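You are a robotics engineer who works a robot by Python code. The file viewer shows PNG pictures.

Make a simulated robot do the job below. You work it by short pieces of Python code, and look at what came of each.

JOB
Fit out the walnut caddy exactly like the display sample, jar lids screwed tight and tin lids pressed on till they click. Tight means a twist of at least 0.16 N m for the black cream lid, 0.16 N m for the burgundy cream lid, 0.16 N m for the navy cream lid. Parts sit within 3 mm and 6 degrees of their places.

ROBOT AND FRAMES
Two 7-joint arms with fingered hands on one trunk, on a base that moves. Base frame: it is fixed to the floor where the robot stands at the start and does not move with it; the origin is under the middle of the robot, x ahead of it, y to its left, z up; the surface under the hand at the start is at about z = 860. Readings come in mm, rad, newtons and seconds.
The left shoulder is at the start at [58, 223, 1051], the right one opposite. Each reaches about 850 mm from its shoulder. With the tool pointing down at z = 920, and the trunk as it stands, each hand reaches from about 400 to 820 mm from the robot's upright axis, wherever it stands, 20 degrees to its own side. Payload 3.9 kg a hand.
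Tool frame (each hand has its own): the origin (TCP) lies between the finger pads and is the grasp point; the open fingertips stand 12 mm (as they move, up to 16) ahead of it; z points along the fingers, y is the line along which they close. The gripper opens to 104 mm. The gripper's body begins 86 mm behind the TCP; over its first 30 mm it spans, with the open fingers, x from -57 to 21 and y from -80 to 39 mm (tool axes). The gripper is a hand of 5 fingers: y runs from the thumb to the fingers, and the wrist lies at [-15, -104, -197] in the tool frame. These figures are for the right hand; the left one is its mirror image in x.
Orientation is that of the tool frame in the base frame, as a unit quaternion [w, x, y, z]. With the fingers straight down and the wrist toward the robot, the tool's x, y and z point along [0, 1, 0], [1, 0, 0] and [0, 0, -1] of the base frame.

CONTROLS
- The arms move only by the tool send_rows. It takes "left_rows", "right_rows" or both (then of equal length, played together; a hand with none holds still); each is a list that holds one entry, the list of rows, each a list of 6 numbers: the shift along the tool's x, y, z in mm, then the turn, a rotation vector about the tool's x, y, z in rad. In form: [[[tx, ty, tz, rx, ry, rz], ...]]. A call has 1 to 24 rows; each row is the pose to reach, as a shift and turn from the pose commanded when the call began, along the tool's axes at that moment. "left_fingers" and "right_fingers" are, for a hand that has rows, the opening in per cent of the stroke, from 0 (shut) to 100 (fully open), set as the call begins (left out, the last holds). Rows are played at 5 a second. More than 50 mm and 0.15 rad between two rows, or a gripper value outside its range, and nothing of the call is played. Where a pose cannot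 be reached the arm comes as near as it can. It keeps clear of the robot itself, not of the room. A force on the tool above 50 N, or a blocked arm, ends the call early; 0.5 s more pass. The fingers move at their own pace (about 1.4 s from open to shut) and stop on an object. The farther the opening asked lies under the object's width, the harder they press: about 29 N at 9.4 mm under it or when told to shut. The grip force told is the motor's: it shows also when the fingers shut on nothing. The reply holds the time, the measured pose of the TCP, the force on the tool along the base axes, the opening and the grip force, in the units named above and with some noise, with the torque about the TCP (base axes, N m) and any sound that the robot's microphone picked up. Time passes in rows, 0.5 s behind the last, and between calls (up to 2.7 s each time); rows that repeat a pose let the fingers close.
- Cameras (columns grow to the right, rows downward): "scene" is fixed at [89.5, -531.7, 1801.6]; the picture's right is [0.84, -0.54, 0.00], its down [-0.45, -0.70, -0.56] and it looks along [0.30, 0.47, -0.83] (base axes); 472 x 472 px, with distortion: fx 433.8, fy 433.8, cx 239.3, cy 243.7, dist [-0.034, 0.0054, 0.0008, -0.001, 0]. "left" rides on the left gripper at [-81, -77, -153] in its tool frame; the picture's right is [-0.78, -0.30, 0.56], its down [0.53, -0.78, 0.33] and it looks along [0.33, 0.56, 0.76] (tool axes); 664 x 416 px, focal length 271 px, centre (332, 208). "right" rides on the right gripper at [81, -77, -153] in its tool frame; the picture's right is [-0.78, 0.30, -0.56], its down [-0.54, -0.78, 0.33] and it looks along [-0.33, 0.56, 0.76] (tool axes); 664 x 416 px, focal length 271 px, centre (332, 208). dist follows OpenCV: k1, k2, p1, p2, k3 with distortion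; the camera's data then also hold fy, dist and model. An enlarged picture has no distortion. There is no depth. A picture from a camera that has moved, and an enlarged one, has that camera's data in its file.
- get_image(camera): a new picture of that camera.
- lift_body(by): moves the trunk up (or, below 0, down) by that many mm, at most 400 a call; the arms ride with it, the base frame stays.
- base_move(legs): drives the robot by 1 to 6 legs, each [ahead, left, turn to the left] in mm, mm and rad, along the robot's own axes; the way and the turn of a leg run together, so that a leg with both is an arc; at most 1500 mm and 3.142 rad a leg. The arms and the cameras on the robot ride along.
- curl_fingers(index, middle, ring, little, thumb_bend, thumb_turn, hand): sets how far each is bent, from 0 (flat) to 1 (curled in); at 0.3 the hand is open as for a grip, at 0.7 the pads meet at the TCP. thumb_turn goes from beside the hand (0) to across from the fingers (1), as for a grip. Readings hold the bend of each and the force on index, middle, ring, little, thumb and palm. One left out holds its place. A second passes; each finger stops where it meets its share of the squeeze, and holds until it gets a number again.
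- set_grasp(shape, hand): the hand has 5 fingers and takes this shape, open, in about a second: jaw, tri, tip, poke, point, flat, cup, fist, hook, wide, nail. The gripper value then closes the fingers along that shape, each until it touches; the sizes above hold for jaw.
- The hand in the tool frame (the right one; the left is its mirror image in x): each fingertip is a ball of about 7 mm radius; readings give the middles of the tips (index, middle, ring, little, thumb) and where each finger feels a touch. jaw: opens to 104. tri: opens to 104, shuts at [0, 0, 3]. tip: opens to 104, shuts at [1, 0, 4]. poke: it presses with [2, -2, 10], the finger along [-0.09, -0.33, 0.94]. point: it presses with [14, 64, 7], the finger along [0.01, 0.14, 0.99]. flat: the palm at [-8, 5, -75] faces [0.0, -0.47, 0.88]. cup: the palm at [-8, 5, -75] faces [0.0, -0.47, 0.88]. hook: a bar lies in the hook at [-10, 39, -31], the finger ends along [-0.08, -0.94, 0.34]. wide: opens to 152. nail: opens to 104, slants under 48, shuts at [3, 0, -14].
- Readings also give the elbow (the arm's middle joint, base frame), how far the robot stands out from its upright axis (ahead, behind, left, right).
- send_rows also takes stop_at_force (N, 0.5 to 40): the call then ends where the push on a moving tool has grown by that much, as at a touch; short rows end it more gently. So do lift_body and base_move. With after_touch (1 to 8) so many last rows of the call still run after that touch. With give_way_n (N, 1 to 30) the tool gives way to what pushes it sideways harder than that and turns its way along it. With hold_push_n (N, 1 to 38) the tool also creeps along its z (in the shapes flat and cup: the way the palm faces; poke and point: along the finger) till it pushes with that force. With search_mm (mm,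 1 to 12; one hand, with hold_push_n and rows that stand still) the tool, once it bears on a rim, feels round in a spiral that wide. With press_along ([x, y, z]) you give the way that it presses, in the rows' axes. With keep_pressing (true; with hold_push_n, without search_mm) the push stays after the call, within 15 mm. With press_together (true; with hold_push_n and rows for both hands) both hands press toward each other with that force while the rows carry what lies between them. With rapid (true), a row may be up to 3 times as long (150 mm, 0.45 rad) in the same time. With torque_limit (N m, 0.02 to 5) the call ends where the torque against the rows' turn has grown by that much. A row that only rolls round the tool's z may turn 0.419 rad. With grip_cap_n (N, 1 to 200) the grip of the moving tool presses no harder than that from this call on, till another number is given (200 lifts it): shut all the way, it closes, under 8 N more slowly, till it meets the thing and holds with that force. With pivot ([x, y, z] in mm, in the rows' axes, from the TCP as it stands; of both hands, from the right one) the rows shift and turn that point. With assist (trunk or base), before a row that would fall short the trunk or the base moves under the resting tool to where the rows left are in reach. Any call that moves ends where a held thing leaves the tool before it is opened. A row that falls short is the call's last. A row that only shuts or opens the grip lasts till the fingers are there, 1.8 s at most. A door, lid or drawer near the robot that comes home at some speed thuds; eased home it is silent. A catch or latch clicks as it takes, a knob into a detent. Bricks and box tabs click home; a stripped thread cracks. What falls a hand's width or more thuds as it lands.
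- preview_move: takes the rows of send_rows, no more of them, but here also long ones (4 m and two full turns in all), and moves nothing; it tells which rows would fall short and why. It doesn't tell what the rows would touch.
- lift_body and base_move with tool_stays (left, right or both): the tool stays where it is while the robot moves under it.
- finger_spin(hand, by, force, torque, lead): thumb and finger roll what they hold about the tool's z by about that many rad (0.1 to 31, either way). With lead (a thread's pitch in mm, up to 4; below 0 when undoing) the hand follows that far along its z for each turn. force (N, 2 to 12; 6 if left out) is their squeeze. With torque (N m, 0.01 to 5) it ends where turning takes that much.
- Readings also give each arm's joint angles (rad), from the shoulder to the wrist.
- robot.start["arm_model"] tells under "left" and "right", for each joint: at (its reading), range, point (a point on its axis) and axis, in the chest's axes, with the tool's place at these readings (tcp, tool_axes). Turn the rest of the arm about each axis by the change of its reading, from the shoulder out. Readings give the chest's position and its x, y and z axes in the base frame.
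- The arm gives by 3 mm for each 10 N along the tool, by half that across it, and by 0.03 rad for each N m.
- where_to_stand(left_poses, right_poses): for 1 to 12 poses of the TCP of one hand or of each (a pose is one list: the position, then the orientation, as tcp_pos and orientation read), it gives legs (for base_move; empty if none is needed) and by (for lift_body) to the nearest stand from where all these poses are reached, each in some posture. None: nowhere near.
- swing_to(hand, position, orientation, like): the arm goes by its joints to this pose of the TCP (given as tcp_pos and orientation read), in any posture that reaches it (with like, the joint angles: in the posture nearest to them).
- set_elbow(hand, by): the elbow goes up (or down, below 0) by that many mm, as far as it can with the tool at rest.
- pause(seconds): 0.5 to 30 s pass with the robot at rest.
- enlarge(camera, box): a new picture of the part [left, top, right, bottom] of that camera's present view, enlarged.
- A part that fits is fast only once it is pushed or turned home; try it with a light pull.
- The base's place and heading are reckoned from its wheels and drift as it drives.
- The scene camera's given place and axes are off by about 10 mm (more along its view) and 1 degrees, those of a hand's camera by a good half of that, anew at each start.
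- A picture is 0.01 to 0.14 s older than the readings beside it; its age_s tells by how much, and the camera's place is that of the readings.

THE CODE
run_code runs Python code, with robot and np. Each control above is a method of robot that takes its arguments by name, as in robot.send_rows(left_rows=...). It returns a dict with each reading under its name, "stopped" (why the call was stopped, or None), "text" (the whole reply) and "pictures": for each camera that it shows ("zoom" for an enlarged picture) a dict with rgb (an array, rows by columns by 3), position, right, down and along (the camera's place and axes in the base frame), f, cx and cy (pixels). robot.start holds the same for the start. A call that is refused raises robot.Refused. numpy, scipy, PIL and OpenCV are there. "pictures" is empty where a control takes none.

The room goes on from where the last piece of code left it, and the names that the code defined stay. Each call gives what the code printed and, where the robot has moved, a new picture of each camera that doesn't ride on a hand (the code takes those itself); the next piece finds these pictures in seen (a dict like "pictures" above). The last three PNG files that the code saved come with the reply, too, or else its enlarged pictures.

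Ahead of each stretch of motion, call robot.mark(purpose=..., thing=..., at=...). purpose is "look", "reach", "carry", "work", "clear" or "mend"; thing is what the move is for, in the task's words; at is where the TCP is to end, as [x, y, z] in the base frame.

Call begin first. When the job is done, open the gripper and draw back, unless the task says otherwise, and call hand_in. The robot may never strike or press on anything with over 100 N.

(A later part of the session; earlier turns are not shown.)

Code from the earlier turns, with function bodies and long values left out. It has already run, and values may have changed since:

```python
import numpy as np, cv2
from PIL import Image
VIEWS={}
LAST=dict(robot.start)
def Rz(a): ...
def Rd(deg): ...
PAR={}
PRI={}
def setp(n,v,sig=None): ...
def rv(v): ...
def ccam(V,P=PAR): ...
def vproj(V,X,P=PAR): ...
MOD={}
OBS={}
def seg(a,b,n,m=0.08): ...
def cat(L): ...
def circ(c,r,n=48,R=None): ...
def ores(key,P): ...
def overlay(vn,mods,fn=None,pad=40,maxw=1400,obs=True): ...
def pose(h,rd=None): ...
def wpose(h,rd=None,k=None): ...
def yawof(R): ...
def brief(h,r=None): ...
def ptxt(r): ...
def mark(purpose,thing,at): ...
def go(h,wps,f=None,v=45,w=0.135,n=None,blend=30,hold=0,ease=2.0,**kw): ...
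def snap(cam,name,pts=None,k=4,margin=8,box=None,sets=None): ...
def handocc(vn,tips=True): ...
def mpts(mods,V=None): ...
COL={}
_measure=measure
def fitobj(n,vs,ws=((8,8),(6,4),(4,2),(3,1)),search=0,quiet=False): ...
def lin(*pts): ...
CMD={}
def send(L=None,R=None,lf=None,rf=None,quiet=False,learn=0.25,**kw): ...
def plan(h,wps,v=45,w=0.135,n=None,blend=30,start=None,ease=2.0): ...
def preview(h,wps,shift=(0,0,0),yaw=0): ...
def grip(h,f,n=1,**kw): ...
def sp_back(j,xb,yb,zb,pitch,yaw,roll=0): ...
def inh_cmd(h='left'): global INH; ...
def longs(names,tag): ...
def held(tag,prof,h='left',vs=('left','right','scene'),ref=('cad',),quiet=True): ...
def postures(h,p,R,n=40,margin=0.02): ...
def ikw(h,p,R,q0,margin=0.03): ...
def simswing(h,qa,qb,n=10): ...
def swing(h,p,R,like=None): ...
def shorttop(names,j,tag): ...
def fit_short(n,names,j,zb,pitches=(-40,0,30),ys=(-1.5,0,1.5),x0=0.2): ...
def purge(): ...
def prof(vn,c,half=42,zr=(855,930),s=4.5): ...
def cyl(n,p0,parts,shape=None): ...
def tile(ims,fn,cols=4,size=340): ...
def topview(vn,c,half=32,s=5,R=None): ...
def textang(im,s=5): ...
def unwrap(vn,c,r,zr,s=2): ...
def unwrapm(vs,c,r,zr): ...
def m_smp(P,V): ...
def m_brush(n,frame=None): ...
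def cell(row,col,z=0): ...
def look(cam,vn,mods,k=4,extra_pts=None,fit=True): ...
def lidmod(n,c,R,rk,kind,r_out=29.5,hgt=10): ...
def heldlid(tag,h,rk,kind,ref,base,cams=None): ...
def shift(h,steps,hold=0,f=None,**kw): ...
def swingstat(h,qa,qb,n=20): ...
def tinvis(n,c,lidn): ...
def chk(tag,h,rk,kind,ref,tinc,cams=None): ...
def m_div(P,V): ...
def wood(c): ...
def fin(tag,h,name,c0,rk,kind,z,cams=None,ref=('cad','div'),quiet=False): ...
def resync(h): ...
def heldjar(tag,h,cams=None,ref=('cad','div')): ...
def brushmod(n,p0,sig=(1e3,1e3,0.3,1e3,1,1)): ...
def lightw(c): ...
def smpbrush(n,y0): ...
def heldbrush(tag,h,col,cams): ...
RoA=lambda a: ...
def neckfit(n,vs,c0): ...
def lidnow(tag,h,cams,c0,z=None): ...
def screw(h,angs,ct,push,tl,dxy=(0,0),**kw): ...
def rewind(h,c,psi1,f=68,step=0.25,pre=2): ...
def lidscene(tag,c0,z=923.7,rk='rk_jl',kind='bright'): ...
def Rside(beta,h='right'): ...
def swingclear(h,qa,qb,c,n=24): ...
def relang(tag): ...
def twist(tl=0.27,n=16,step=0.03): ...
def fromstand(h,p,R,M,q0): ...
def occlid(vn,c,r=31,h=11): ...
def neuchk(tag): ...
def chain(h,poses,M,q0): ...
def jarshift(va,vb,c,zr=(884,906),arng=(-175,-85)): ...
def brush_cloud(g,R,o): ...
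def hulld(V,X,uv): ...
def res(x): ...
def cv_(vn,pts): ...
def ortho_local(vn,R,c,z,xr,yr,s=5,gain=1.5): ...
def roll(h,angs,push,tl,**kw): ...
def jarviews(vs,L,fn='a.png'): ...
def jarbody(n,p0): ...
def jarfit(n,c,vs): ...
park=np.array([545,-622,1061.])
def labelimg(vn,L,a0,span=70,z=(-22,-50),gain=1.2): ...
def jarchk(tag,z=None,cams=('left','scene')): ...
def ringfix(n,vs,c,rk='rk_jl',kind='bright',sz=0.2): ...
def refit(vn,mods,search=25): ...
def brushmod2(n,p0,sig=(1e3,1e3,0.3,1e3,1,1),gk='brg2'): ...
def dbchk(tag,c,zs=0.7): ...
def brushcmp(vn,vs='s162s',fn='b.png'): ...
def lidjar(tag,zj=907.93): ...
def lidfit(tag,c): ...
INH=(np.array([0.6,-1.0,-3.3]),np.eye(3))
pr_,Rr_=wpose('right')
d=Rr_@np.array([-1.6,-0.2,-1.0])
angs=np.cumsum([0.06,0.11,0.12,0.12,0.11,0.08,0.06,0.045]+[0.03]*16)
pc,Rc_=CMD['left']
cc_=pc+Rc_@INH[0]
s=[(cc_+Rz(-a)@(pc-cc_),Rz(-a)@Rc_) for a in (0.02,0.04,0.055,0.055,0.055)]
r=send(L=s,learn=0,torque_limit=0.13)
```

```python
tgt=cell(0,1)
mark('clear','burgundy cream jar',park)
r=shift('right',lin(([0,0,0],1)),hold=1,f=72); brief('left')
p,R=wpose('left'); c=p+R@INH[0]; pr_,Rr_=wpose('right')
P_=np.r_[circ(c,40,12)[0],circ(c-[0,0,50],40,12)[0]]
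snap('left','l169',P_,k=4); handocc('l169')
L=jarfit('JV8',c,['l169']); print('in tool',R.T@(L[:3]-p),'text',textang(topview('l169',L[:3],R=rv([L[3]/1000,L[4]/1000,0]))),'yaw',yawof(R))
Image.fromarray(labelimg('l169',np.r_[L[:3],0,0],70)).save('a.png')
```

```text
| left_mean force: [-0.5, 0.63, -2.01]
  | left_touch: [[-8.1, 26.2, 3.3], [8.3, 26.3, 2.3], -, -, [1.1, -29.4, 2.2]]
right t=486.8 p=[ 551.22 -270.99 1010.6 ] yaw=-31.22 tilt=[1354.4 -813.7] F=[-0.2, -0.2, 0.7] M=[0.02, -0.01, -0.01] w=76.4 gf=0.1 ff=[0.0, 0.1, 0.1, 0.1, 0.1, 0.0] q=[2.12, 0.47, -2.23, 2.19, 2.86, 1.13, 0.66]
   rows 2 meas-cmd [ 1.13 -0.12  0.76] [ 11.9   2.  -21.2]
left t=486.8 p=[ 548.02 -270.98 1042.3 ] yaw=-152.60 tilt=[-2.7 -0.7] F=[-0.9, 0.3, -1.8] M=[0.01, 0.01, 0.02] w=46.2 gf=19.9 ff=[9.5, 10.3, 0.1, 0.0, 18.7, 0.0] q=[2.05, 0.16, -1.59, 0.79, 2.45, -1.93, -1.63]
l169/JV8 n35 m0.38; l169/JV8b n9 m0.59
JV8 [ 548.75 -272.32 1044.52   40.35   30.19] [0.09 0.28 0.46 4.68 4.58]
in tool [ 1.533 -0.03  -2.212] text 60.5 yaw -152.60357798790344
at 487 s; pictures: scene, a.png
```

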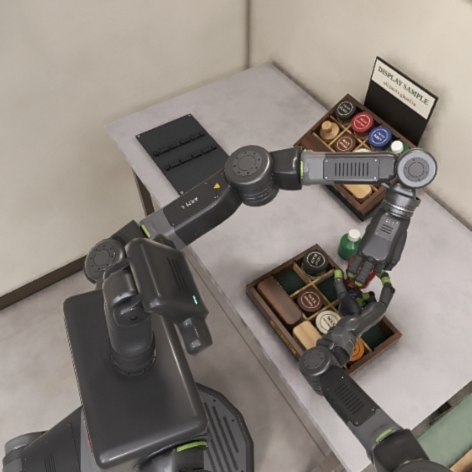

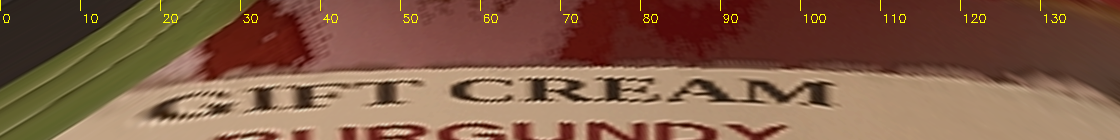

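```python
resync('left'); INH=(np.array([0.6,-1.0,-3.3]),np.eye(3))
zb=Rside(60)[:,2]
Rw=[(pr_-zb*95,Rside(60)),(pr_-zb*150+[50,-55,20],Rside(59.5)),(park,Rside(59))]
Rt=Rd(-34); pt=np.r_[tgt[:2],0]-Rt@np.array([0.6,-1.0,0])+[0,0,931]
Lw=[(pt+[1,-6,78],Rd(-50)),(pt+[0,0,58],Rt),(pt,Rt)]
print(ptxt(preview('left',Lw))); print(ptxt(preview('right',Rw)))
mark('carry','burgundy cream jar',pt-[0,0,10])
sR=plan('right',Rw,v=36,blend=40); sL=plan('left',Lw,v=18,w=0.14,blend=15); print(len(sR),len(sL))
r=send(L=[CMD['left']]*2+sL,R=sR,learn=0)
L=jarchk('170')
```

```text
every row is in reach
every row is in reach
13 20
  | left_touch: [[-7.8, 26.3, 2.1], [8.2, 27.6, 3.0], -, -, [2.4, -30.2, 2.8]]
left t=492.6 p=[ 543.96 -227.77  932.5 ] yaw=-34.13 tilt=[-0.9  1.8] F=[0.4, 0.5, -1.9] M=[-0.03, 0.01, 0.0] w=46.5 gf=20.3 ff=[8.6, 11.6, 0.1, 0.1, 19.1, 0.0] q=[2.42, 0.6, -2.18, 1.99, 1.45, -0.79, 1.04]
   rows 22 meas-cmd [ 0.27 -2.52  1.5 ] [-0.9  1.8 -2.3]
right t=492.6 p=[ 537.98 -624.15 1058.3 ] yaw=-32.34 tilt=[1337.4 -838.9] F=[-0.7, 0.2, 0.1] M=[0.02, -0.01, 0.04] w=76.3 gf=0.1 ff=[0.0, 0.1, 0.0, 0.1, 0.0, 0.0] q=[2.22, 1.44, -2.15, 1.85, 0.7, 0.18, 2.48]
   rows 22 meas-cmd [-7.01 -2.17 -2.7 ] [ 11.2   3.1 -23.4]
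l170 [ 1.6 -0.3  0.4  4.9  0.1 -1.7] ['cad n71 m0.35', 'div n90 m0.58']
l170/JC170 n39 m0.24; l170/JC170b n10 m0.62; s170/JC170 n60 m0.23; s170/JC170b n18 m0.70
JC170 [ 543.51 -225.89  938.1    -2.92   13.39] [0.11 0.05 0.19 1.91 2.97]
in tool [ 1.29 -1.43 -5.61] offset top [ 0.31 -1.7 ] foot [-0.36 -1.84 14.51] text 0.0
at 493 s; pictures: scene, a.png
```

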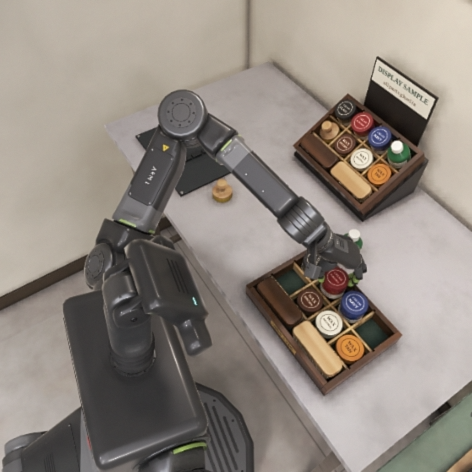

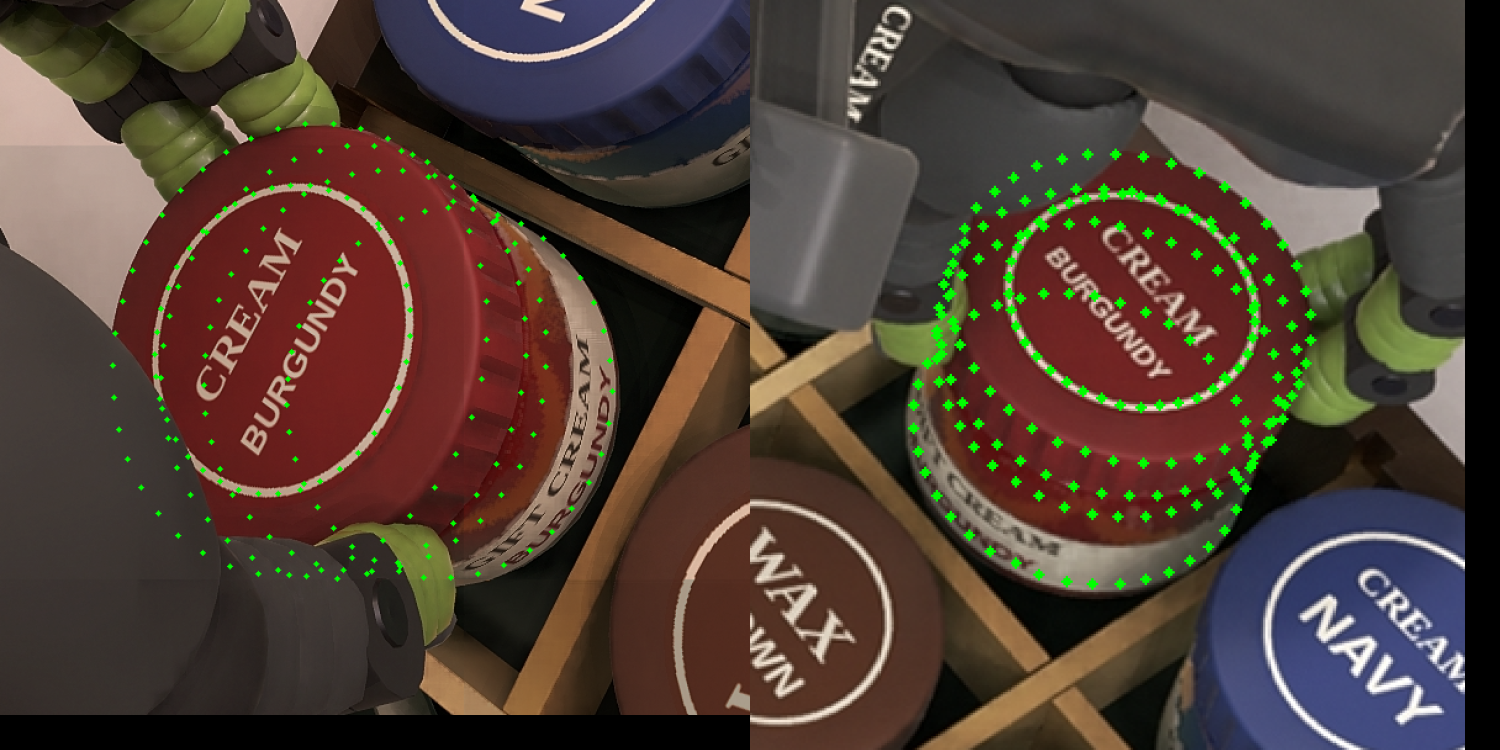

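```python
r=shift('left',lin(([0,1.2,-6],1),([0,1.2,-11],1),([0,1.2,-15],1)),stop_at_force=4)
p,R=wpose('left'); snap('scene','s171',circ(np.r_[tgt[:2],924],40,12)[0],k=6); ringfix('R171s',['s171'],np.r_[tgt[:2],923.8])
snap('left','l171',np.r_[mpts(['cad']),circ(np.r_[tgt[:2],924],40,12)[0]],k=4); handocc('l171'); refit('l171',['cad','div']); ringfix('R171',['l171','s171'],np.r_[tgt[:2],923.8],sz=5)
Image.fromarray(labelimg('l171',np.r_[PAR['R171'][:3],0,0],180)).save('a.png')
```

```text
STOPPED: stopped in row 3 (left hand): the force on the tool changed by as much as was asked; the commanded pose now lies on the row's line, as far along as the tool got
  | left_touch: [[-6.5, 26.6, 2.4], [8.1, 27.8, 3.3], -, -, [1.6, -29.5, 1.7]]
  | stopped in row 3 (left hand): the force on the tool changed by as much as was asked; the commanded pose now lies on the row's line, as far along as the tool got
left t=494.1 p=[ 543.07 -225.97  920.5 ] yaw=-34.13 tilt=[-2.7  0.8] F=[-1.0, 0.3, 0.7] M=[-0.03, -0.04, 0.01] w=46.8 gf=19.9 ff=[8.6, 10.5, 0.0, 0.1, 18.6, 0.1] q=[2.4, 0.61, -2.19, 2.0, 1.4, -0.78, 1.07]
   rows 3 meas-cmd [-0.62 -1.92  4.5 ] [-2.7  0.8 -2.3]
R171s ['s171'] [ 544.74 -223.22  923.79    0.12    1.07] offset [1.54 0.97]
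l171 [ 0.3 -0.8  0.2  2.3  2.1 -0.4] ['cad n64 m0.31', 'div n81 m0.63']
R171 ['l171', 's171'] [ 544.58 -223.47  924.41    2.11    2.31] offset [1.38 0.72]
at 494 s; pictures: scene, a.png
```

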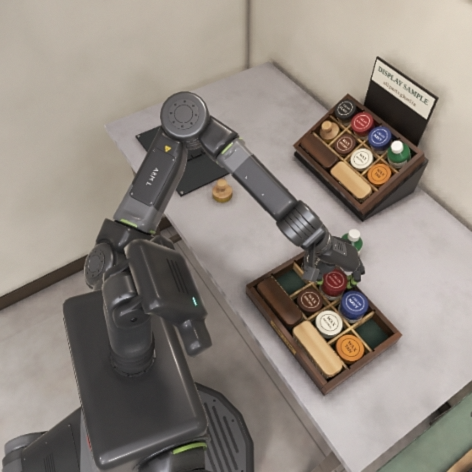

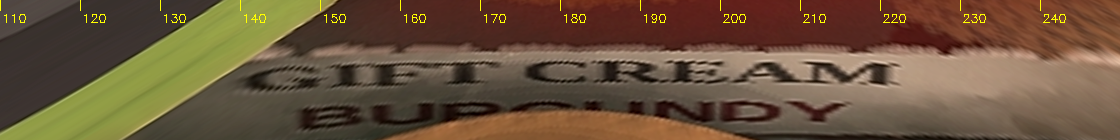

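```python
snap('scene','s172',np.r_[mpts(['Dau']),mpts(['Bot']),circ([488,186,920],20,8)[0]],k=6)
for m in('Dau','Bot'):
    o_=PAR[m].copy(); fitobj(m,['s172'],search=6); print(m,o_.round(2),PAR[m].round(2),[(k,PAR[k].round(1)) for k in MOD[m][0][1:]])
def sideview(vn,c,zr,w=36,s=9):
    V=VIEWS[vn]; d=ccam(V)[0][:2]-c[:2]; d/=np.linalg.norm(d); t=np.array([-d[1],d[0]])
    U,Z=np.meshgrid(np.arange(-w,w,1/s),np.arange(zr[1],zr[0],-1/s)); X=np.stack([c[0]+U*t[0],c[1]+U*t[1],Z],-1); uv=vproj(V,X).astype(np.float32)
    im=cv2.remap(V['rgb'],uv[...,0],uv[...,1],cv2.INTER_CUBIC)
    for z in range(int(zr[0])//5*5+5,int(zr[1]),5): v=int((zr[1]-z)*s); cv2.line(im,(0,v),(12,v),(255,255,0)); cv2.putText(im,str(z),(14,v+4),0,0.4,(255,255,0))
    return im
Image.fromarray(np.concatenate([sideview('l164',PAR['Dau'],(850,930)),sideview('s172',PAR['Dau'],(850,930))],1)).save('a.png')
F_=tuple(np.r_[LAST['robot x, y, heading'][:2],np.degrees(LAST['robot x, y, heading'][2])]); c10=cell(1,0); c03=cell(0,3)
chain('left',[('up',[543,-225,965],-34),('dau',[488,186,909],20),('up',[485,100,975],35),('cell',[c10[0],c10[1],922],75),('up',[540,-156,990],70),('bot',[658.4,-156.5,936],62),('up',[640,-200,1020],30),('c03',[c03[0],c03[1],950],-100.7)],F_,LAST['left_joint angles'])
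```

```text
s172/Dau n72 m0.62
Dau [487.89 185.85] [487.81 185.35] [('dknob', array([ 14.8, 900. , 910. ])), ('dbase', array([ 27.7, 861.4, 881.1]))]
s172/Bot n61 m0.32
Bot [ 658.4  -156.48] [ 658.47 -156.47] [('bcap', array([ 13.7, 935. , 942.8])), ('bbody', array([ 27.4, 858.9, 915. ]))]
(np.float64(31.0), np.float64(-222.8), np.float64(-9.740282517223996))
   up [2.5, 0.6, -2.2, 2.0, 1.6, -0.8, 1.0]
   dau [2.9, 1.9, -2.4, 2.2, 1.0, -1.7, 0.8]
   up [2.9, 1.4, -2.4, 2.3, 1.3, -1.7, 1.5]
   cell [2.4, 0.3, -2.2, 1.9, 1.9, -1.7, 2.8]
   up [2.5, 0.3, -2.1, 1.7, 1.9, -1.8, 2.5]
   bot [2.2, 0.2, -2.2, 1.3, 1.7, -1.6, 2.1]
   up [2.4, 0.3, -2.1, 1.4, 1.6, -1.5, 1.7]
   c03 [1.9, 0.3, -1.6, 1.3, 2.1, -1.1, -0.7]
at 494 s; pictures: a.png
```

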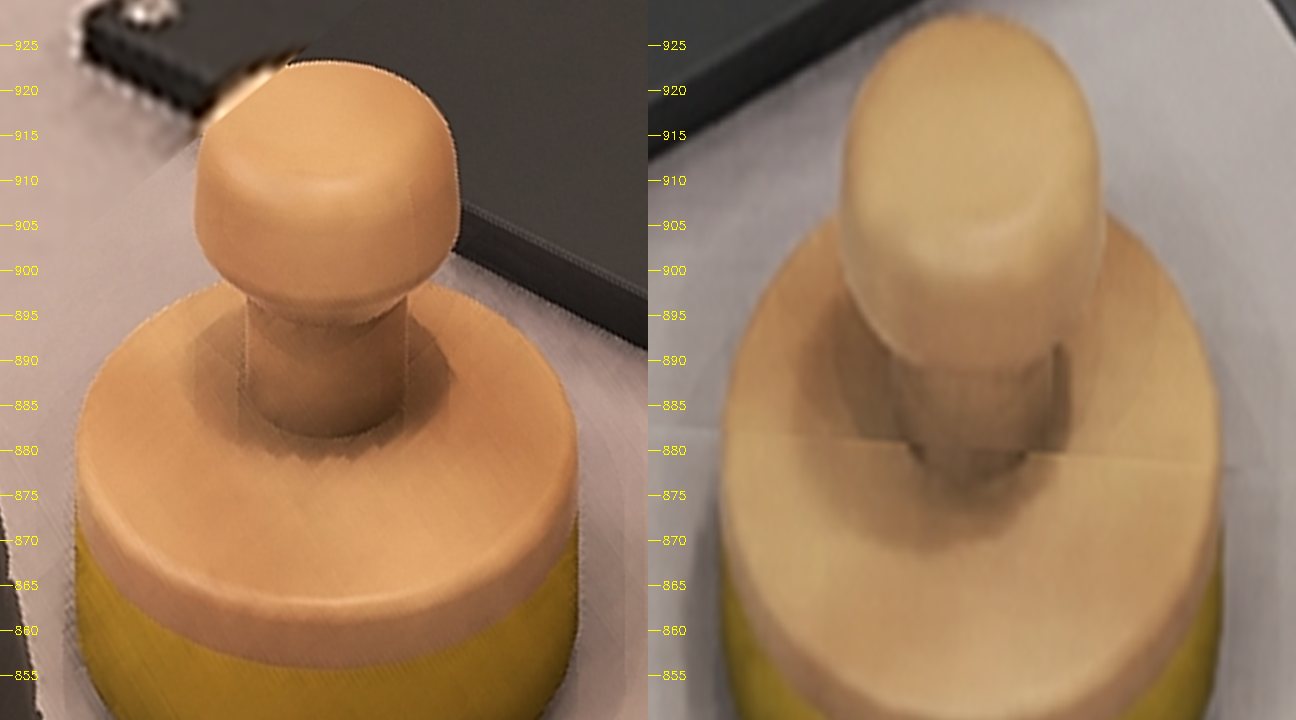

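```python
p,R=wpose('left')
mark('clear','burgundy cream jar',p+[0,0,30])
r=shift('left',lin(([-0.5,-0.3,-0.3],1),([-0.5,-0.3,-0.3],1),([-0.5,-0.3,1.5],1),([-0.5,-0.3,14],1),([-0.5,2,32],1)),f=64)
cD=np.r_[487.85,185.6,860.3]; Rg=Rd(0); gp=np.r_[cD[:2],0]-Rg@np.array([0,-1.0,0])+[0,0,911]
mark('reach','dauber',gp)
wps=[([535,-160,975],Rd(-30)),(gp+[0,-25,60],Rd(-2)),(gp+[0,0,30],Rg),(gp,Rg)]
print(ptxt(preview('left',wps)))
r=go('left',wps,f=52,v=42,blend=25,learn=0)
```

```text
left t=496.5 p=[ 542.58 -222.66  951.9 ] yaw=-34.13 tilt=[-0.9  1.8] F=[-0.2, -0.2, -0.7] M=[0.01, 0.01, 0.0] w=66.5 gf=0.1 ff=[0.1, 0.1, 0.0, 0.0, 0.0, 0.0] q=[2.44, 0.62, -2.15, 1.98, 1.51, -0.82, 0.98]
   rows 5 meas-cmd [-0.14  1.35 -0.39] [-0.9  1.8 -2.3]
every row is in reach
left t=499.5 p=[487.6  187.11 909.8 ] yaw=0.14 tilt=[-2.8  0. ] F=[0.3, 0.3, 0.0] M=[0.03, -0.01, 0.04] w=52.9 gf=0.2 ff=[0.1, 0.1, 0.1, 0.0, 0.1, 0.0] q=[2.49, 1.88, -1.98, 2.13, 1.28, -1.37, 0.44]
   rows 13 meas-cmd [-1.26  1.51 -1.2 ] [-2.8 -0.   2.4]
at 500 s; pictures: scene
```

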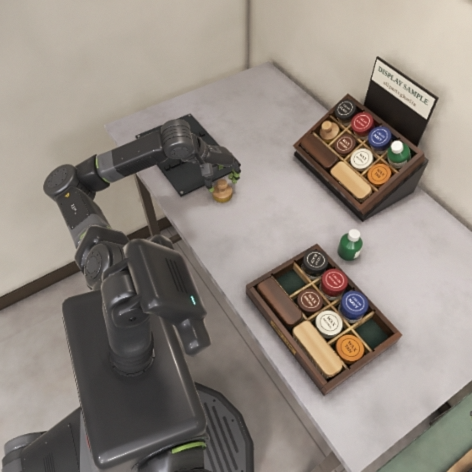

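```python
purge()
def allchk(tag):
    vn='s'+tag; snap('scene',vn,np.r_[mpts(['cad']),[cell(r_,c_,20) for r_ in(0,1) for c_ in range(4)]],k=6); out=[]
    for nm,(r_,c_),z,rk,kind in(('black',(0,0),923.7,'rk_jl','bright'),('burg',(0,1),923.7,'rk_jl','bright'),('navy',(0,2),923.7,'rk_jl','bright'),('brown',(1,1),899.6,'rk_tl','bright'),('neutral',(1,2),899.6,'rk_tl','dark'),('tan',(1,3),899.6,'rk_tl','dark')):
        c0=cell(r_,c_); n='A'+nm+tag; c=np.r_[c0[:2],z]; lidmod(n,c,None,rk,kind); PRI[n]=(np.r_[c,0,0],np.array([100,100,0.1,3,3.])); fitobj(n,[vn],search=12,quiet=True)
        print(nm,'offset',(PAR[n][:2]-c0[:2]).round(2),'n',len(OBS[(vn,n)]['idx']),'res %.2f'%np.median(np.abs(ores((vn,n),PAR))),'text',textang(topview(vn,PAR[n][:3]))); out.append(n)
    return vn,out
vn,ms=allchk('173')
p,R=wpose('left'); snap('left','l173',np.r_[mpts(['Dau']),circ([488,186,920],20,8)[0]],k=4); handocc('l173')
cyl('Dau2',PAR['Dau'].copy(),[('bsf','dbase')]); fitobj('Dau2',['l173'],search=20); print(PAR['Dau2'],'in tool',R.T@(np.r_[PAR['Dau2'],907]-p),R.T@(np.r_[cD[:2],907]-p))
tile([overlay('l173',['Dau2'],pad=200),overlay(vn,ms,pad=150)],'a.png',cols=2,size=750)
```

```text
black offset [-0.33 -0.53] n 60 res 0.03 text 118.5
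burg offset [1.14 1.05] n 60 res 0.05 text 0.0
navy offset [0.4  0.09] n 60 res 0.02 text 0.0
brown offset [ 0.41 -0.01] n 60 res 0.02 text 178.5
neutral offset [0.18 1.27] n 60 res 0.03 text 0.0
tan offset [-0.31 -0.19] n 60 res 0.04 text 107.0
l173/Dau2 n43 m0.52
[486.792 185.949] in tool [-1.155 -0.808  2.803] [-1.507  0.249  2.804]
at 500 s; pictures: a.png
```

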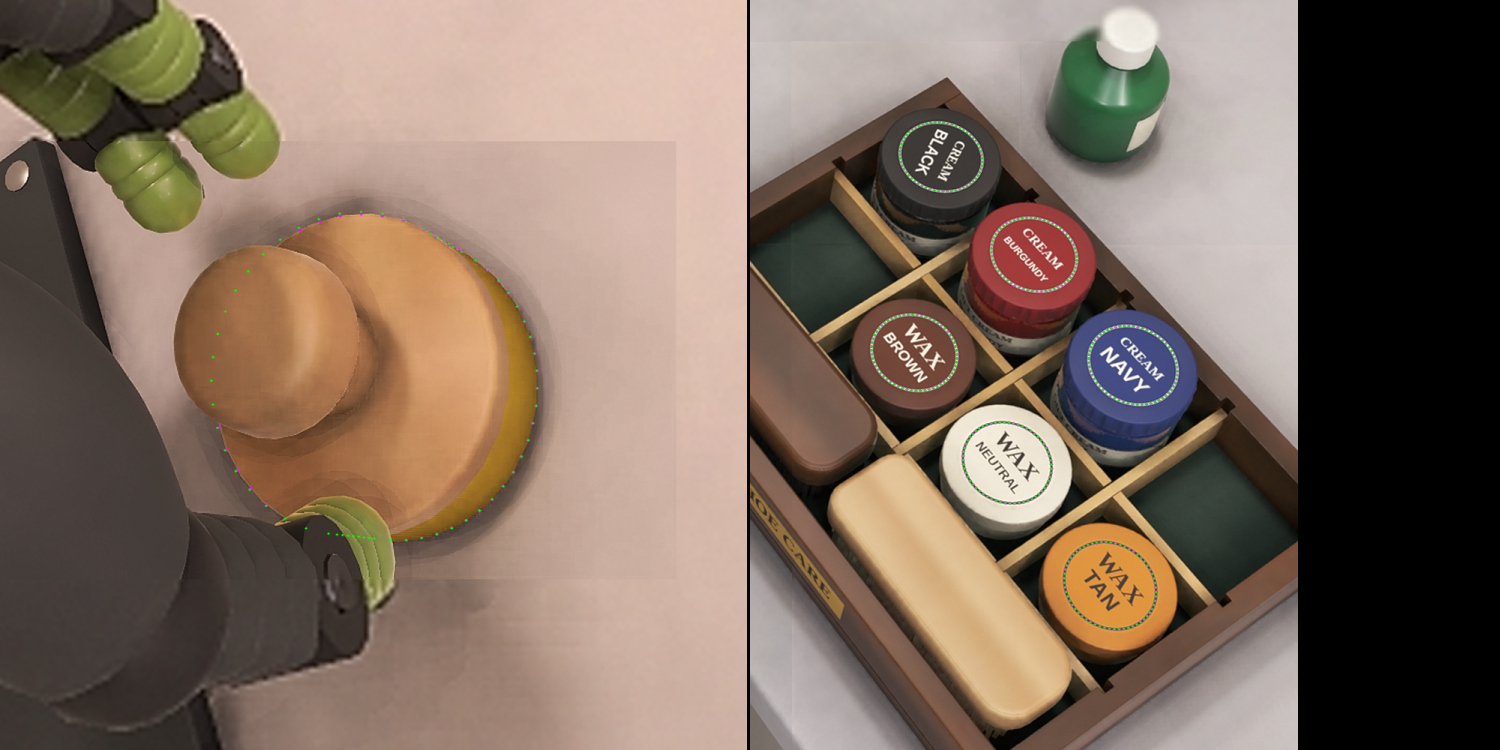

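```python
r=shift('left',lin(([0,-0.7,0.6],1)),hold=4,f=0,grip_cap_n=10)
if r['left_finger_force']<9.3 or sum(r['left_finger forces'])<16: r=grip('left',0,2,learn=0)
p,R=wpose('left'); snap('left','l174',np.r_[mpts(['Dau']),circ([488,186,920],20,8)[0]],k=4); handocc('l174')
cyl('Dau3',PAR['Dau2'].copy(),[('bsf','dbase')]); fitobj('Dau3',['l174'],search=20); print(PAR['Dau3'],'in tool',R.T@(np.r_[PAR['Dau3'],860.3]-p))
tile([overlay('l174',['Dau3'],pad=200)],'a.png',cols=1,size=750)
```

```text
| left_touch: [[-5.9, 12.4, 5.2], [7.2, 12.2, 4.3], -, -, [-0.5, -14.7, 3.4]]
left t=502.1 p=[486.89 185.52 910.5 ] yaw=0.14 tilt=[-2.8  0. ] F=[0.4, 0.4, 0.8] M=[0.01, -0.03, 0.02] w=21.5 gf=7.9 ff=[4.3, 3.8, 0.0, 0.1, 8.0, 0.1] q=[2.49, 1.88, -1.98, 2.13, 1.28, -1.37, 0.44]
   rows 5 meas-cmd [-1.96  0.61 -1.1 ] [-2.8 -0.   2.4]
  | left_touch: [[-5.7, 13.1, 5.3], [6.6, 12.8, 4.2], -, -, [-0.5, -15.0, 4.3]]
left t=502.7 p=[486.89 185.52 910.5 ] yaw=0.14 tilt=[-2.8  0. ] F=[0.5, 0.4, 0.1] M=[0.0, -0.03, 0.0] w=21.5 gf=7.7 ff=[4.3, 3.8, 0.0, 0.0, 7.9, 0.0] q=[2.49, 1.88, -1.98, 2.13, 1.28, -1.37, 0.44]
   rows 2 meas-cmd [-1.96  0.61 -1.1 ] [-2.8 -0.   2.4]
l174/Dau3 n40 m0.38
[487.813 186.686] in tool [ 1.309  0.923 50.196]
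at 503 s; pictures: scene, a.png
```

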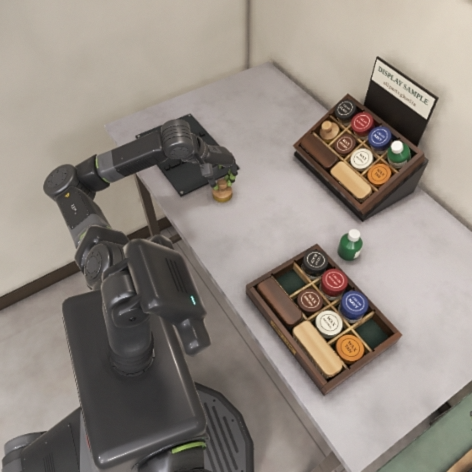

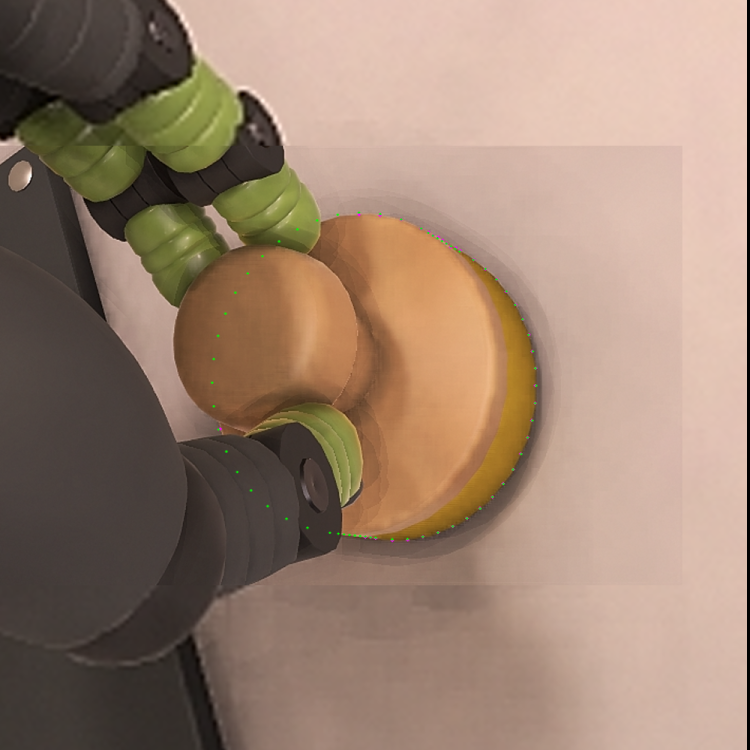

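```python
p,R=wpose('left'); INH=(np.array([0.6,0.2,50.2]),np.eye(3)); tgt=cell(1,0)
Rt=Rd(75); pt=np.r_[tgt[:2],884.5]-Rt@INH[0]
mark('carry','dauber',pt-[0,0,10])
wps=[(p+[0,-8,55],Rd(3)),([478,-60,992],Rd(55)),(pt+[0,0,48],Rt),(pt,Rt)]
print(ptxt(preview('left',wps)))
r=go('left',wps,v=36,blend=25,learn=0)
def dauchk(tag,zb=None):
    p,R=wpose('left'); c=p+R@INH[0] if zb is None else np.r_[tgt[:2],zb]; dz=c[2]-860.3; n='Dau'+tag
    setp('db'+tag,PAR['dbase']+[0,dz,dz],[0.1,0.3,0.3]); setp('dk'+tag,np.array([14.8,903+dz,908+dz]),[0.1,0.3,0.3])
    cyl(n,c[:2].copy(),[('sf','db'+tag),('s','dk'+tag)]); P_=np.r_[circ(c,35,12)[0],circ(c+[0,0,60],25,12)[0]]
    snap('left','l'+tag,np.r_[mpts(['cad']),P_],k=4); handocc('l'+tag); refit('l'+tag,['cad','div']); snap('scene','s'+tag,P_,k=6)
    for vs in(['l'+tag],['s'+tag],['l'+tag,'s'+tag]):
        PAR[n]=c[:2].copy(); fitobj(n,vs,search=12,quiet=True); print(vs,(PAR[n]-tgt[:2]).round(2))
    print('by readings',(c-np.r_[tgt[:2],874]).round(2))
    tile([overlay(v,[n],pad=130) for v in('l'+tag,'s'+tag)],'a.png',cols=2,size=750)
dauchk('175')
```

```text
every row is in reach
  | left_touch: [[-7.2, 12.5, 4.9], [6.8, 12.9, 4.2], -, -, [0.2, -15.3, 4.3]]
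left t=506.0 p=[ 474.79 -155.65  934.9 ] yaw=75.22 tilt=[-4.   0.5] F=[0.6, -0.2, 0.2] M=[0.01, 0.0, 0.0] w=19.3 gf=9.7 ff=[5.0, 4.4, 0.0, 0.0, 9.6, 0.0] q=[2.45, 0.29, -2.15, 1.9, 1.94, -1.7, 2.79]
   rows 14 meas-cmd [1.07 0.97 0.2 ] [-4.   0.5  3.9]
Traceback (most recent call last):
  File "code304", line 16, in <module>
    dauchk('175')
    ~~~~~~^^^^^^^
  File "code304", line 11, in dauchk
    snap('left','l'+tag,np.r_[mpts(['cad']),P_],k=4); handocc('l'+tag); refit('l'+tag,['cad','div']); snap('scene','s'+tag,P_,k=6)
                                                                        ~~~~~^^^^^^^^^^^^^^^^^^^^^^^
  File "code271", line 4, in refit
    for v,m in pr: measure(v,m,w=w,search=search if i==0 else 0)
                   ~~~~~~~^^^^^^^^^^^^^^^^^^^^^^^^^^^^^^^^^^^^^^
  File "code32", line 10, in measure
    q=np.round(o['uv']+s*o['n']).astype(int); g|=COL[mn](V['rgb'][q[:,1],q[:,0]].astype(float))
                                                         ~~~~~~~~^^^^^^^^^^^^^^^
IndexError: index 1667 is out of bounds for axis 0 with size 1664
at 506 s; pictures: scene, 3264_zoom.png, 3265_zoom.png, 3266_zoom.png
```

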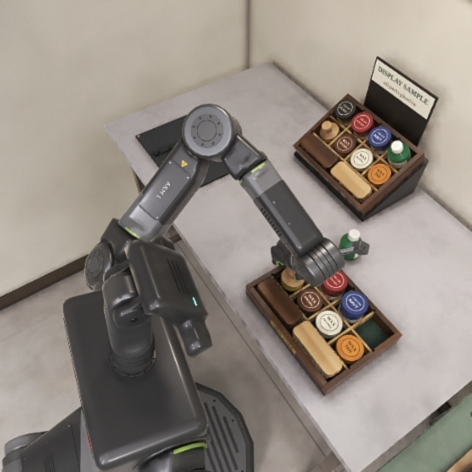

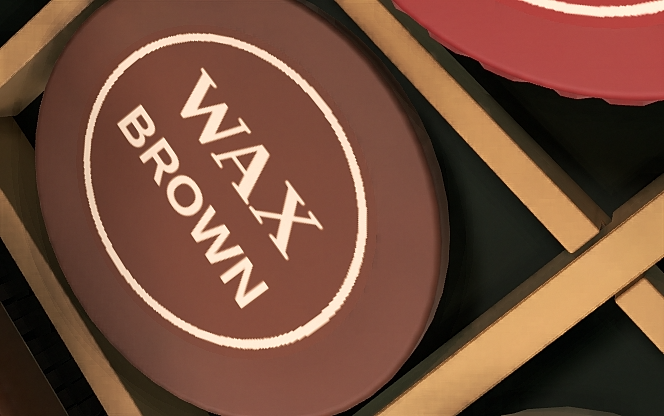

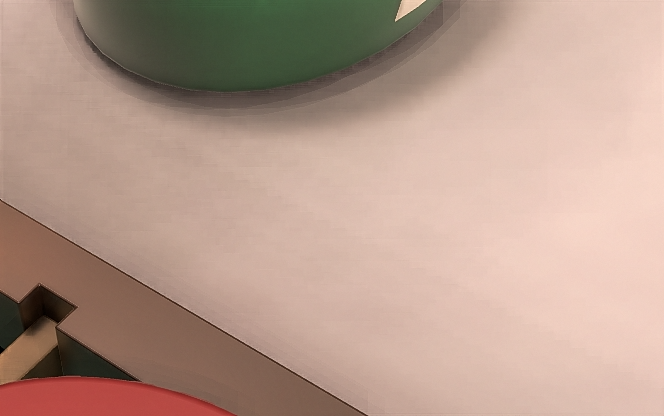

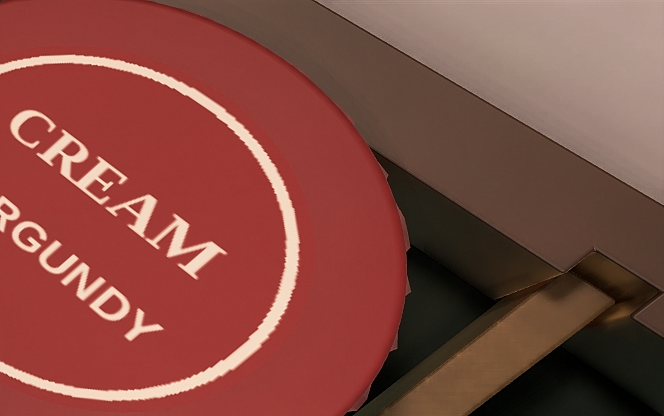

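```python
def measure(vn,mn,**kw):
    n=_measure(vn,mn,**kw)
    if n and mn in COL:
        o=OBS[(vn,mn)]; V=VIEWS[vn]; g=np.zeros(len(o['idx']),bool); H,W=V['mask'].shape
        for s in(-2.5,2.5):
            q=np.clip(np.round(o['uv']+s*o['n']).astype(int),0,[W-1,H-1]); g|=COL[mn](V['rgb'][q[:,1],q[:,0]].astype(float))
        if g.sum()<3: OBS.pop((vn,mn)); return 0
        for k in('idx','uv','n'): o[k]=o[k][g]
        return int(g.sum())
    return n
dauchk('176')
Image.fromarray(overlay('l176',['cad','div'],pad=10)).save('b.png')
```

```text
l176 [ 2.4  1.  -0.3  4.9  1.4 -0.9] ['cad n65 m0.39', 'div n47 m0.88']
['l176'] [ 3.38 -1.13]
['s176'] [ 1.52 -1.03]
['l176', 's176'] [ 2.53 -0.22]
by readings [ 1.04  0.77 10.7 ]
at 506 s; pictures: a.png, b.png
```

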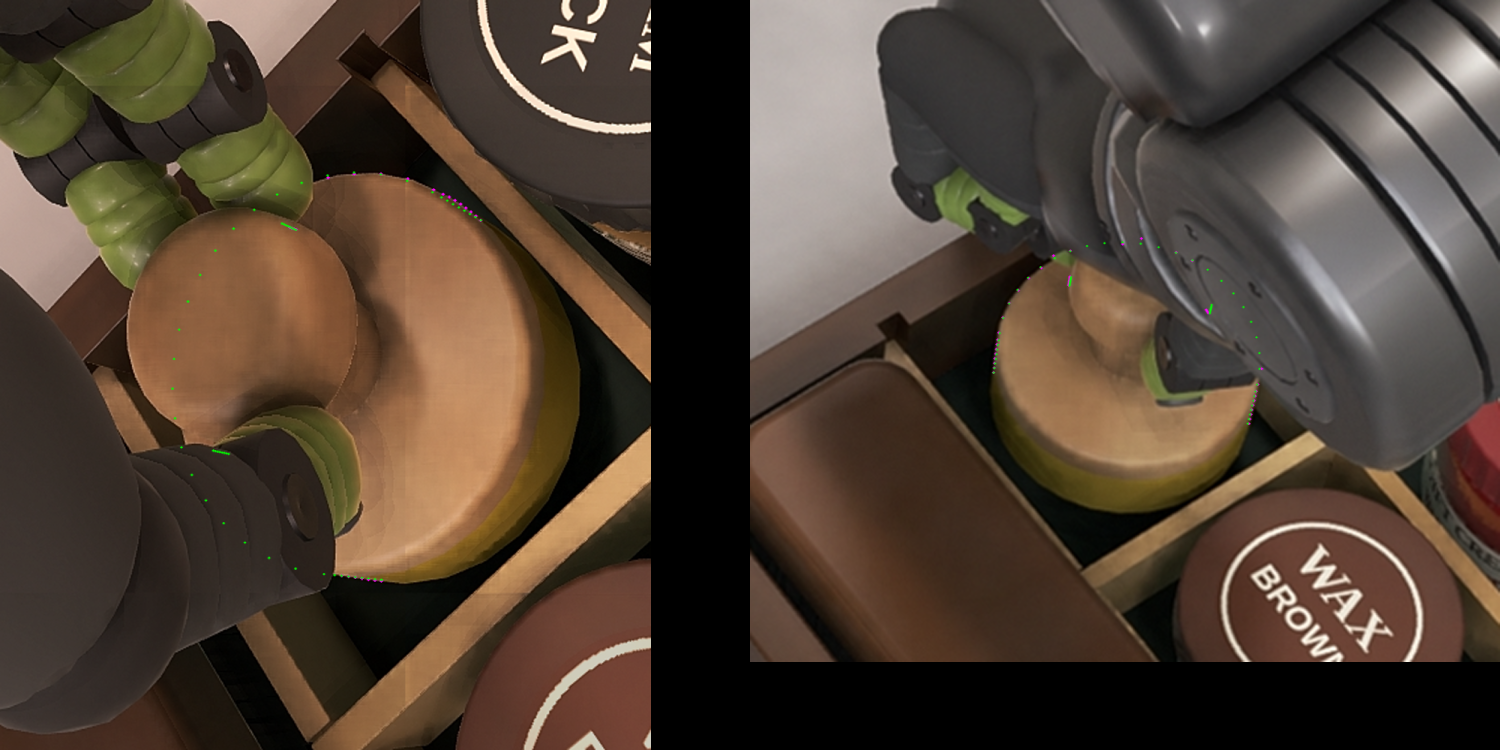

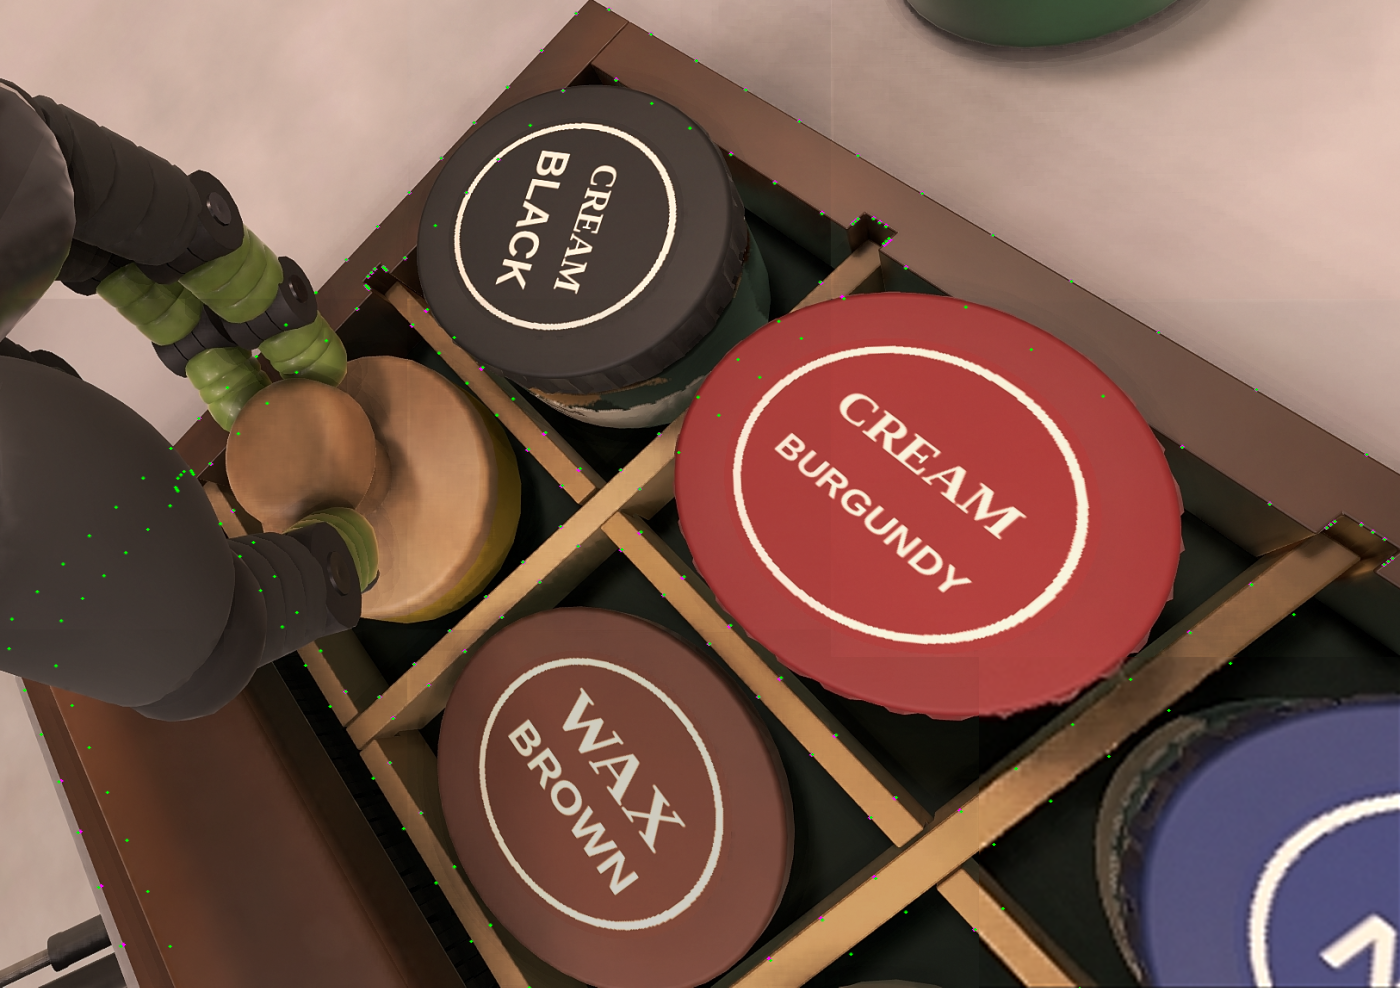

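```python
def revmod(n,p0,parts,sig=(1e3,1e3,2,80,80)):
    """solid of revolution, PAR[n]=[x,y,zbase,rx,ry]; parts: (kind,r,z0,z1) over the base"""
    setp(n,p0,list(sig))
    def fn(P,V):
        p=P[n]; Rj=rv([p[3]/1000,p[4]/1000,0]); cam=(ccam(V)[0]-p[:3])@Rj if V else np.array([300,0,2000.]); a0=np.arctan2(cam[1],cam[0]); D=np.hypot(*cam[:2]); L=[]
        for kind,r,z0,z1 in parts:
            al=np.arccos(min(r/D,0.99))
            def arc(z,a,b,m):
                t=a0+np.linspace(a,b,m); return np.stack([r*np.cos(t),r*np.sin(t),np.full(m,z)],1),np.stack([-np.sin(t),np.cos(t),0*t],1)
            if 't' in kind: L.append(arc(z1,0,2*np.pi*47/48,48))
            if 'f' in kind: L.append(arc(z1,al,2*np.pi-al,24))
            if 'b' in kind: L.append(arc(z0,-al*0.95,al*0.95,24))
            if 's' in kind:
                for s in(-1,1):
                    x,y=r*np.cos(a0+s*al),r*np.sin(a0+s*al); L.append(seg([x,y,z0],[x,y,z1],6,0.15))
        X,T=cat(L); return X@Rj.T+p[:3],T@Rj.T
    MOD[n]=([n],fn,'edge')
DP=[('bsf',27.7,1.1,20.8),('s',14.8,43,48)]
def daufit(tag,c,vs,sz=2,st=80):
    n='DT'+tag; revmod(n,np.r_[c,0,0],DP,sig=(1e3,1e3,sz,st,st)); sd=fitobj(n,vs,ws=((14,8),(10,5),(6,3),(4,2),(3,1)),search=12); P_=PAR[n]; Rj=rv([P_[3]/1000,P_[4]/1000,0])
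    print(P_.round(2),sd[n].round(2),'foot offset',(P_[:3]-np.r_[tgt[:2],874]).round(2),'knob offset',(P_[:2]+46*Rj[:2,2]-tgt[:2]).round(2))
    tile([overlay(v,[n],pad=100) for v in vs],'a.png',cols=2,size=750); return P_
P_=daufit('176',np.r_[tgt[:2]+[2,0],884.7],['l176','s176'])
```

```text
l176/DT176 n42 m0.33; s176/DT176 n59 m0.29
[ 475.68 -156.75  883.91  -27.22   14.55] [0.07 0.09 0.17 4.93 3.35] foot offset [ 2.48 -0.48  9.91] knob offset [3.15 0.77]
at 506 s; pictures: a.png
```

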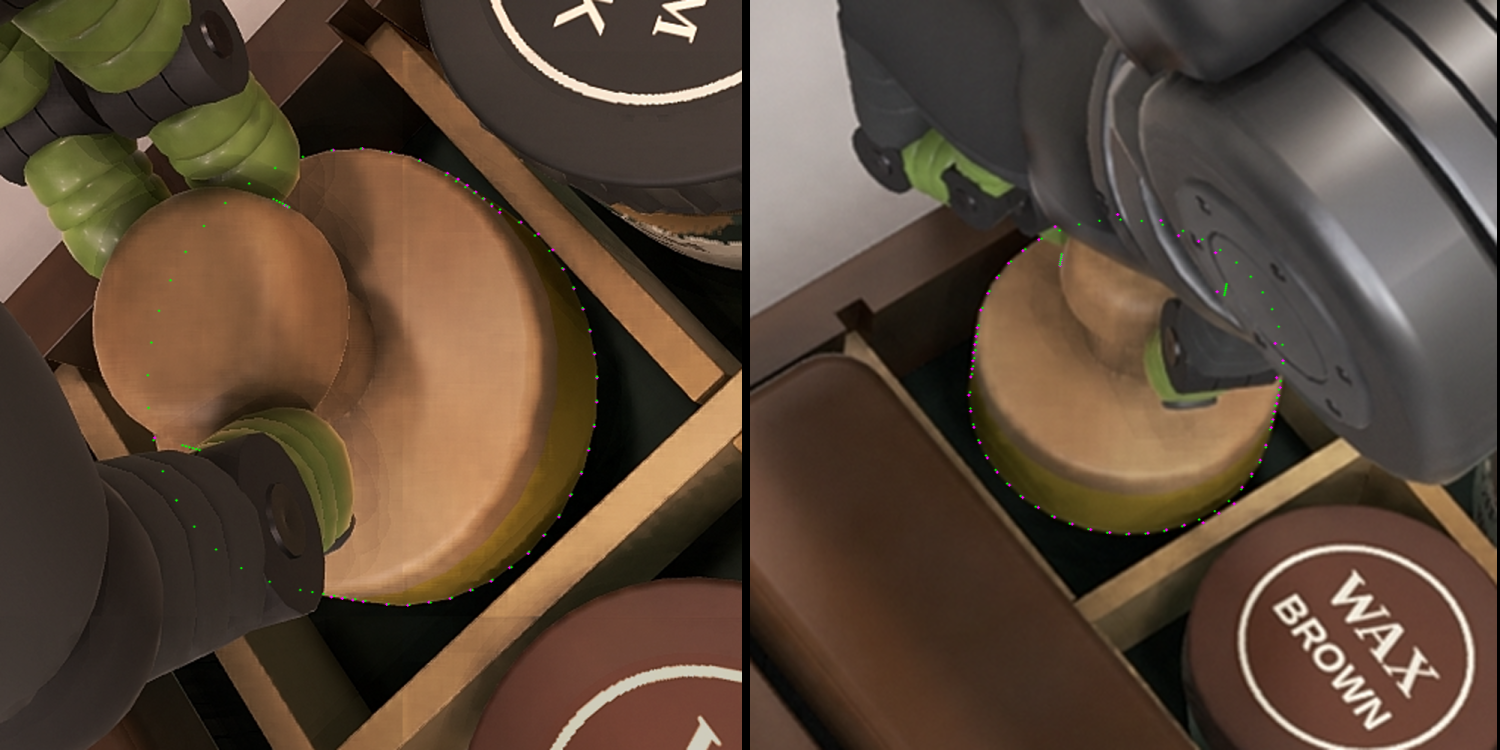

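```python
r=shift('left',lin(([-2.1,0.1,-5],1),([-2.1,0.1,-9],1),([-2.1,0.1,-11.5],1)),stop_at_force=3.5)
def dauviews(tag,c):
    P_=np.r_[circ(c,35,12)[0],circ(c+[0,0,60],25,12)[0]]
    snap('left','l'+tag,np.r_[mpts(['cad']),P_],k=4); handocc('l'+tag); refit('l'+tag,['cad','div']); snap('scene','s'+tag,P_,k=6)
c=np.r_[tgt[:2],874.3]; dauviews('177',c); P_=daufit('177',c,['l177','s177'],sz=1,st=40)
```

```text
| left_touch: [[-6.7, 13.3, 4.7], [7.0, 12.9, 3.6], -, -, [-0.1, -15.1, 3.8]]
left t=507.1 p=[ 473.3  -154.84  923.2 ] yaw=75.22 tilt=[-4.   0.5] F=[-0.8, 0.0, 0.9] M=[0.0, 0.02, 0.02] w=19.3 gf=10.0 ff=[5.2, 4.5, 0.0, 0.0, 9.9, 0.0] q=[2.43, 0.29, -2.16, 1.92, 1.93, -1.68, 2.82]
   rows 3 meas-cmd [1.67 1.68 0.  ] [-4.   0.5  3.9]
l177 [ 1.1 -1.6 -0.3  3.4  4.5  1.2] ['cad n57 m0.55', 'div n45 m1.07']
l177/DT177 n34 m0.64; s177/DT177 n50 m0.57
[ 472.89 -156.41  873.62  -25.2     6.53] [0.08 0.11 0.21 8.33 7.26] foot offset [-0.3  -0.14 -0.38] knob offset [-0.    1.02]
at 507 s; pictures: scene, a.png
```

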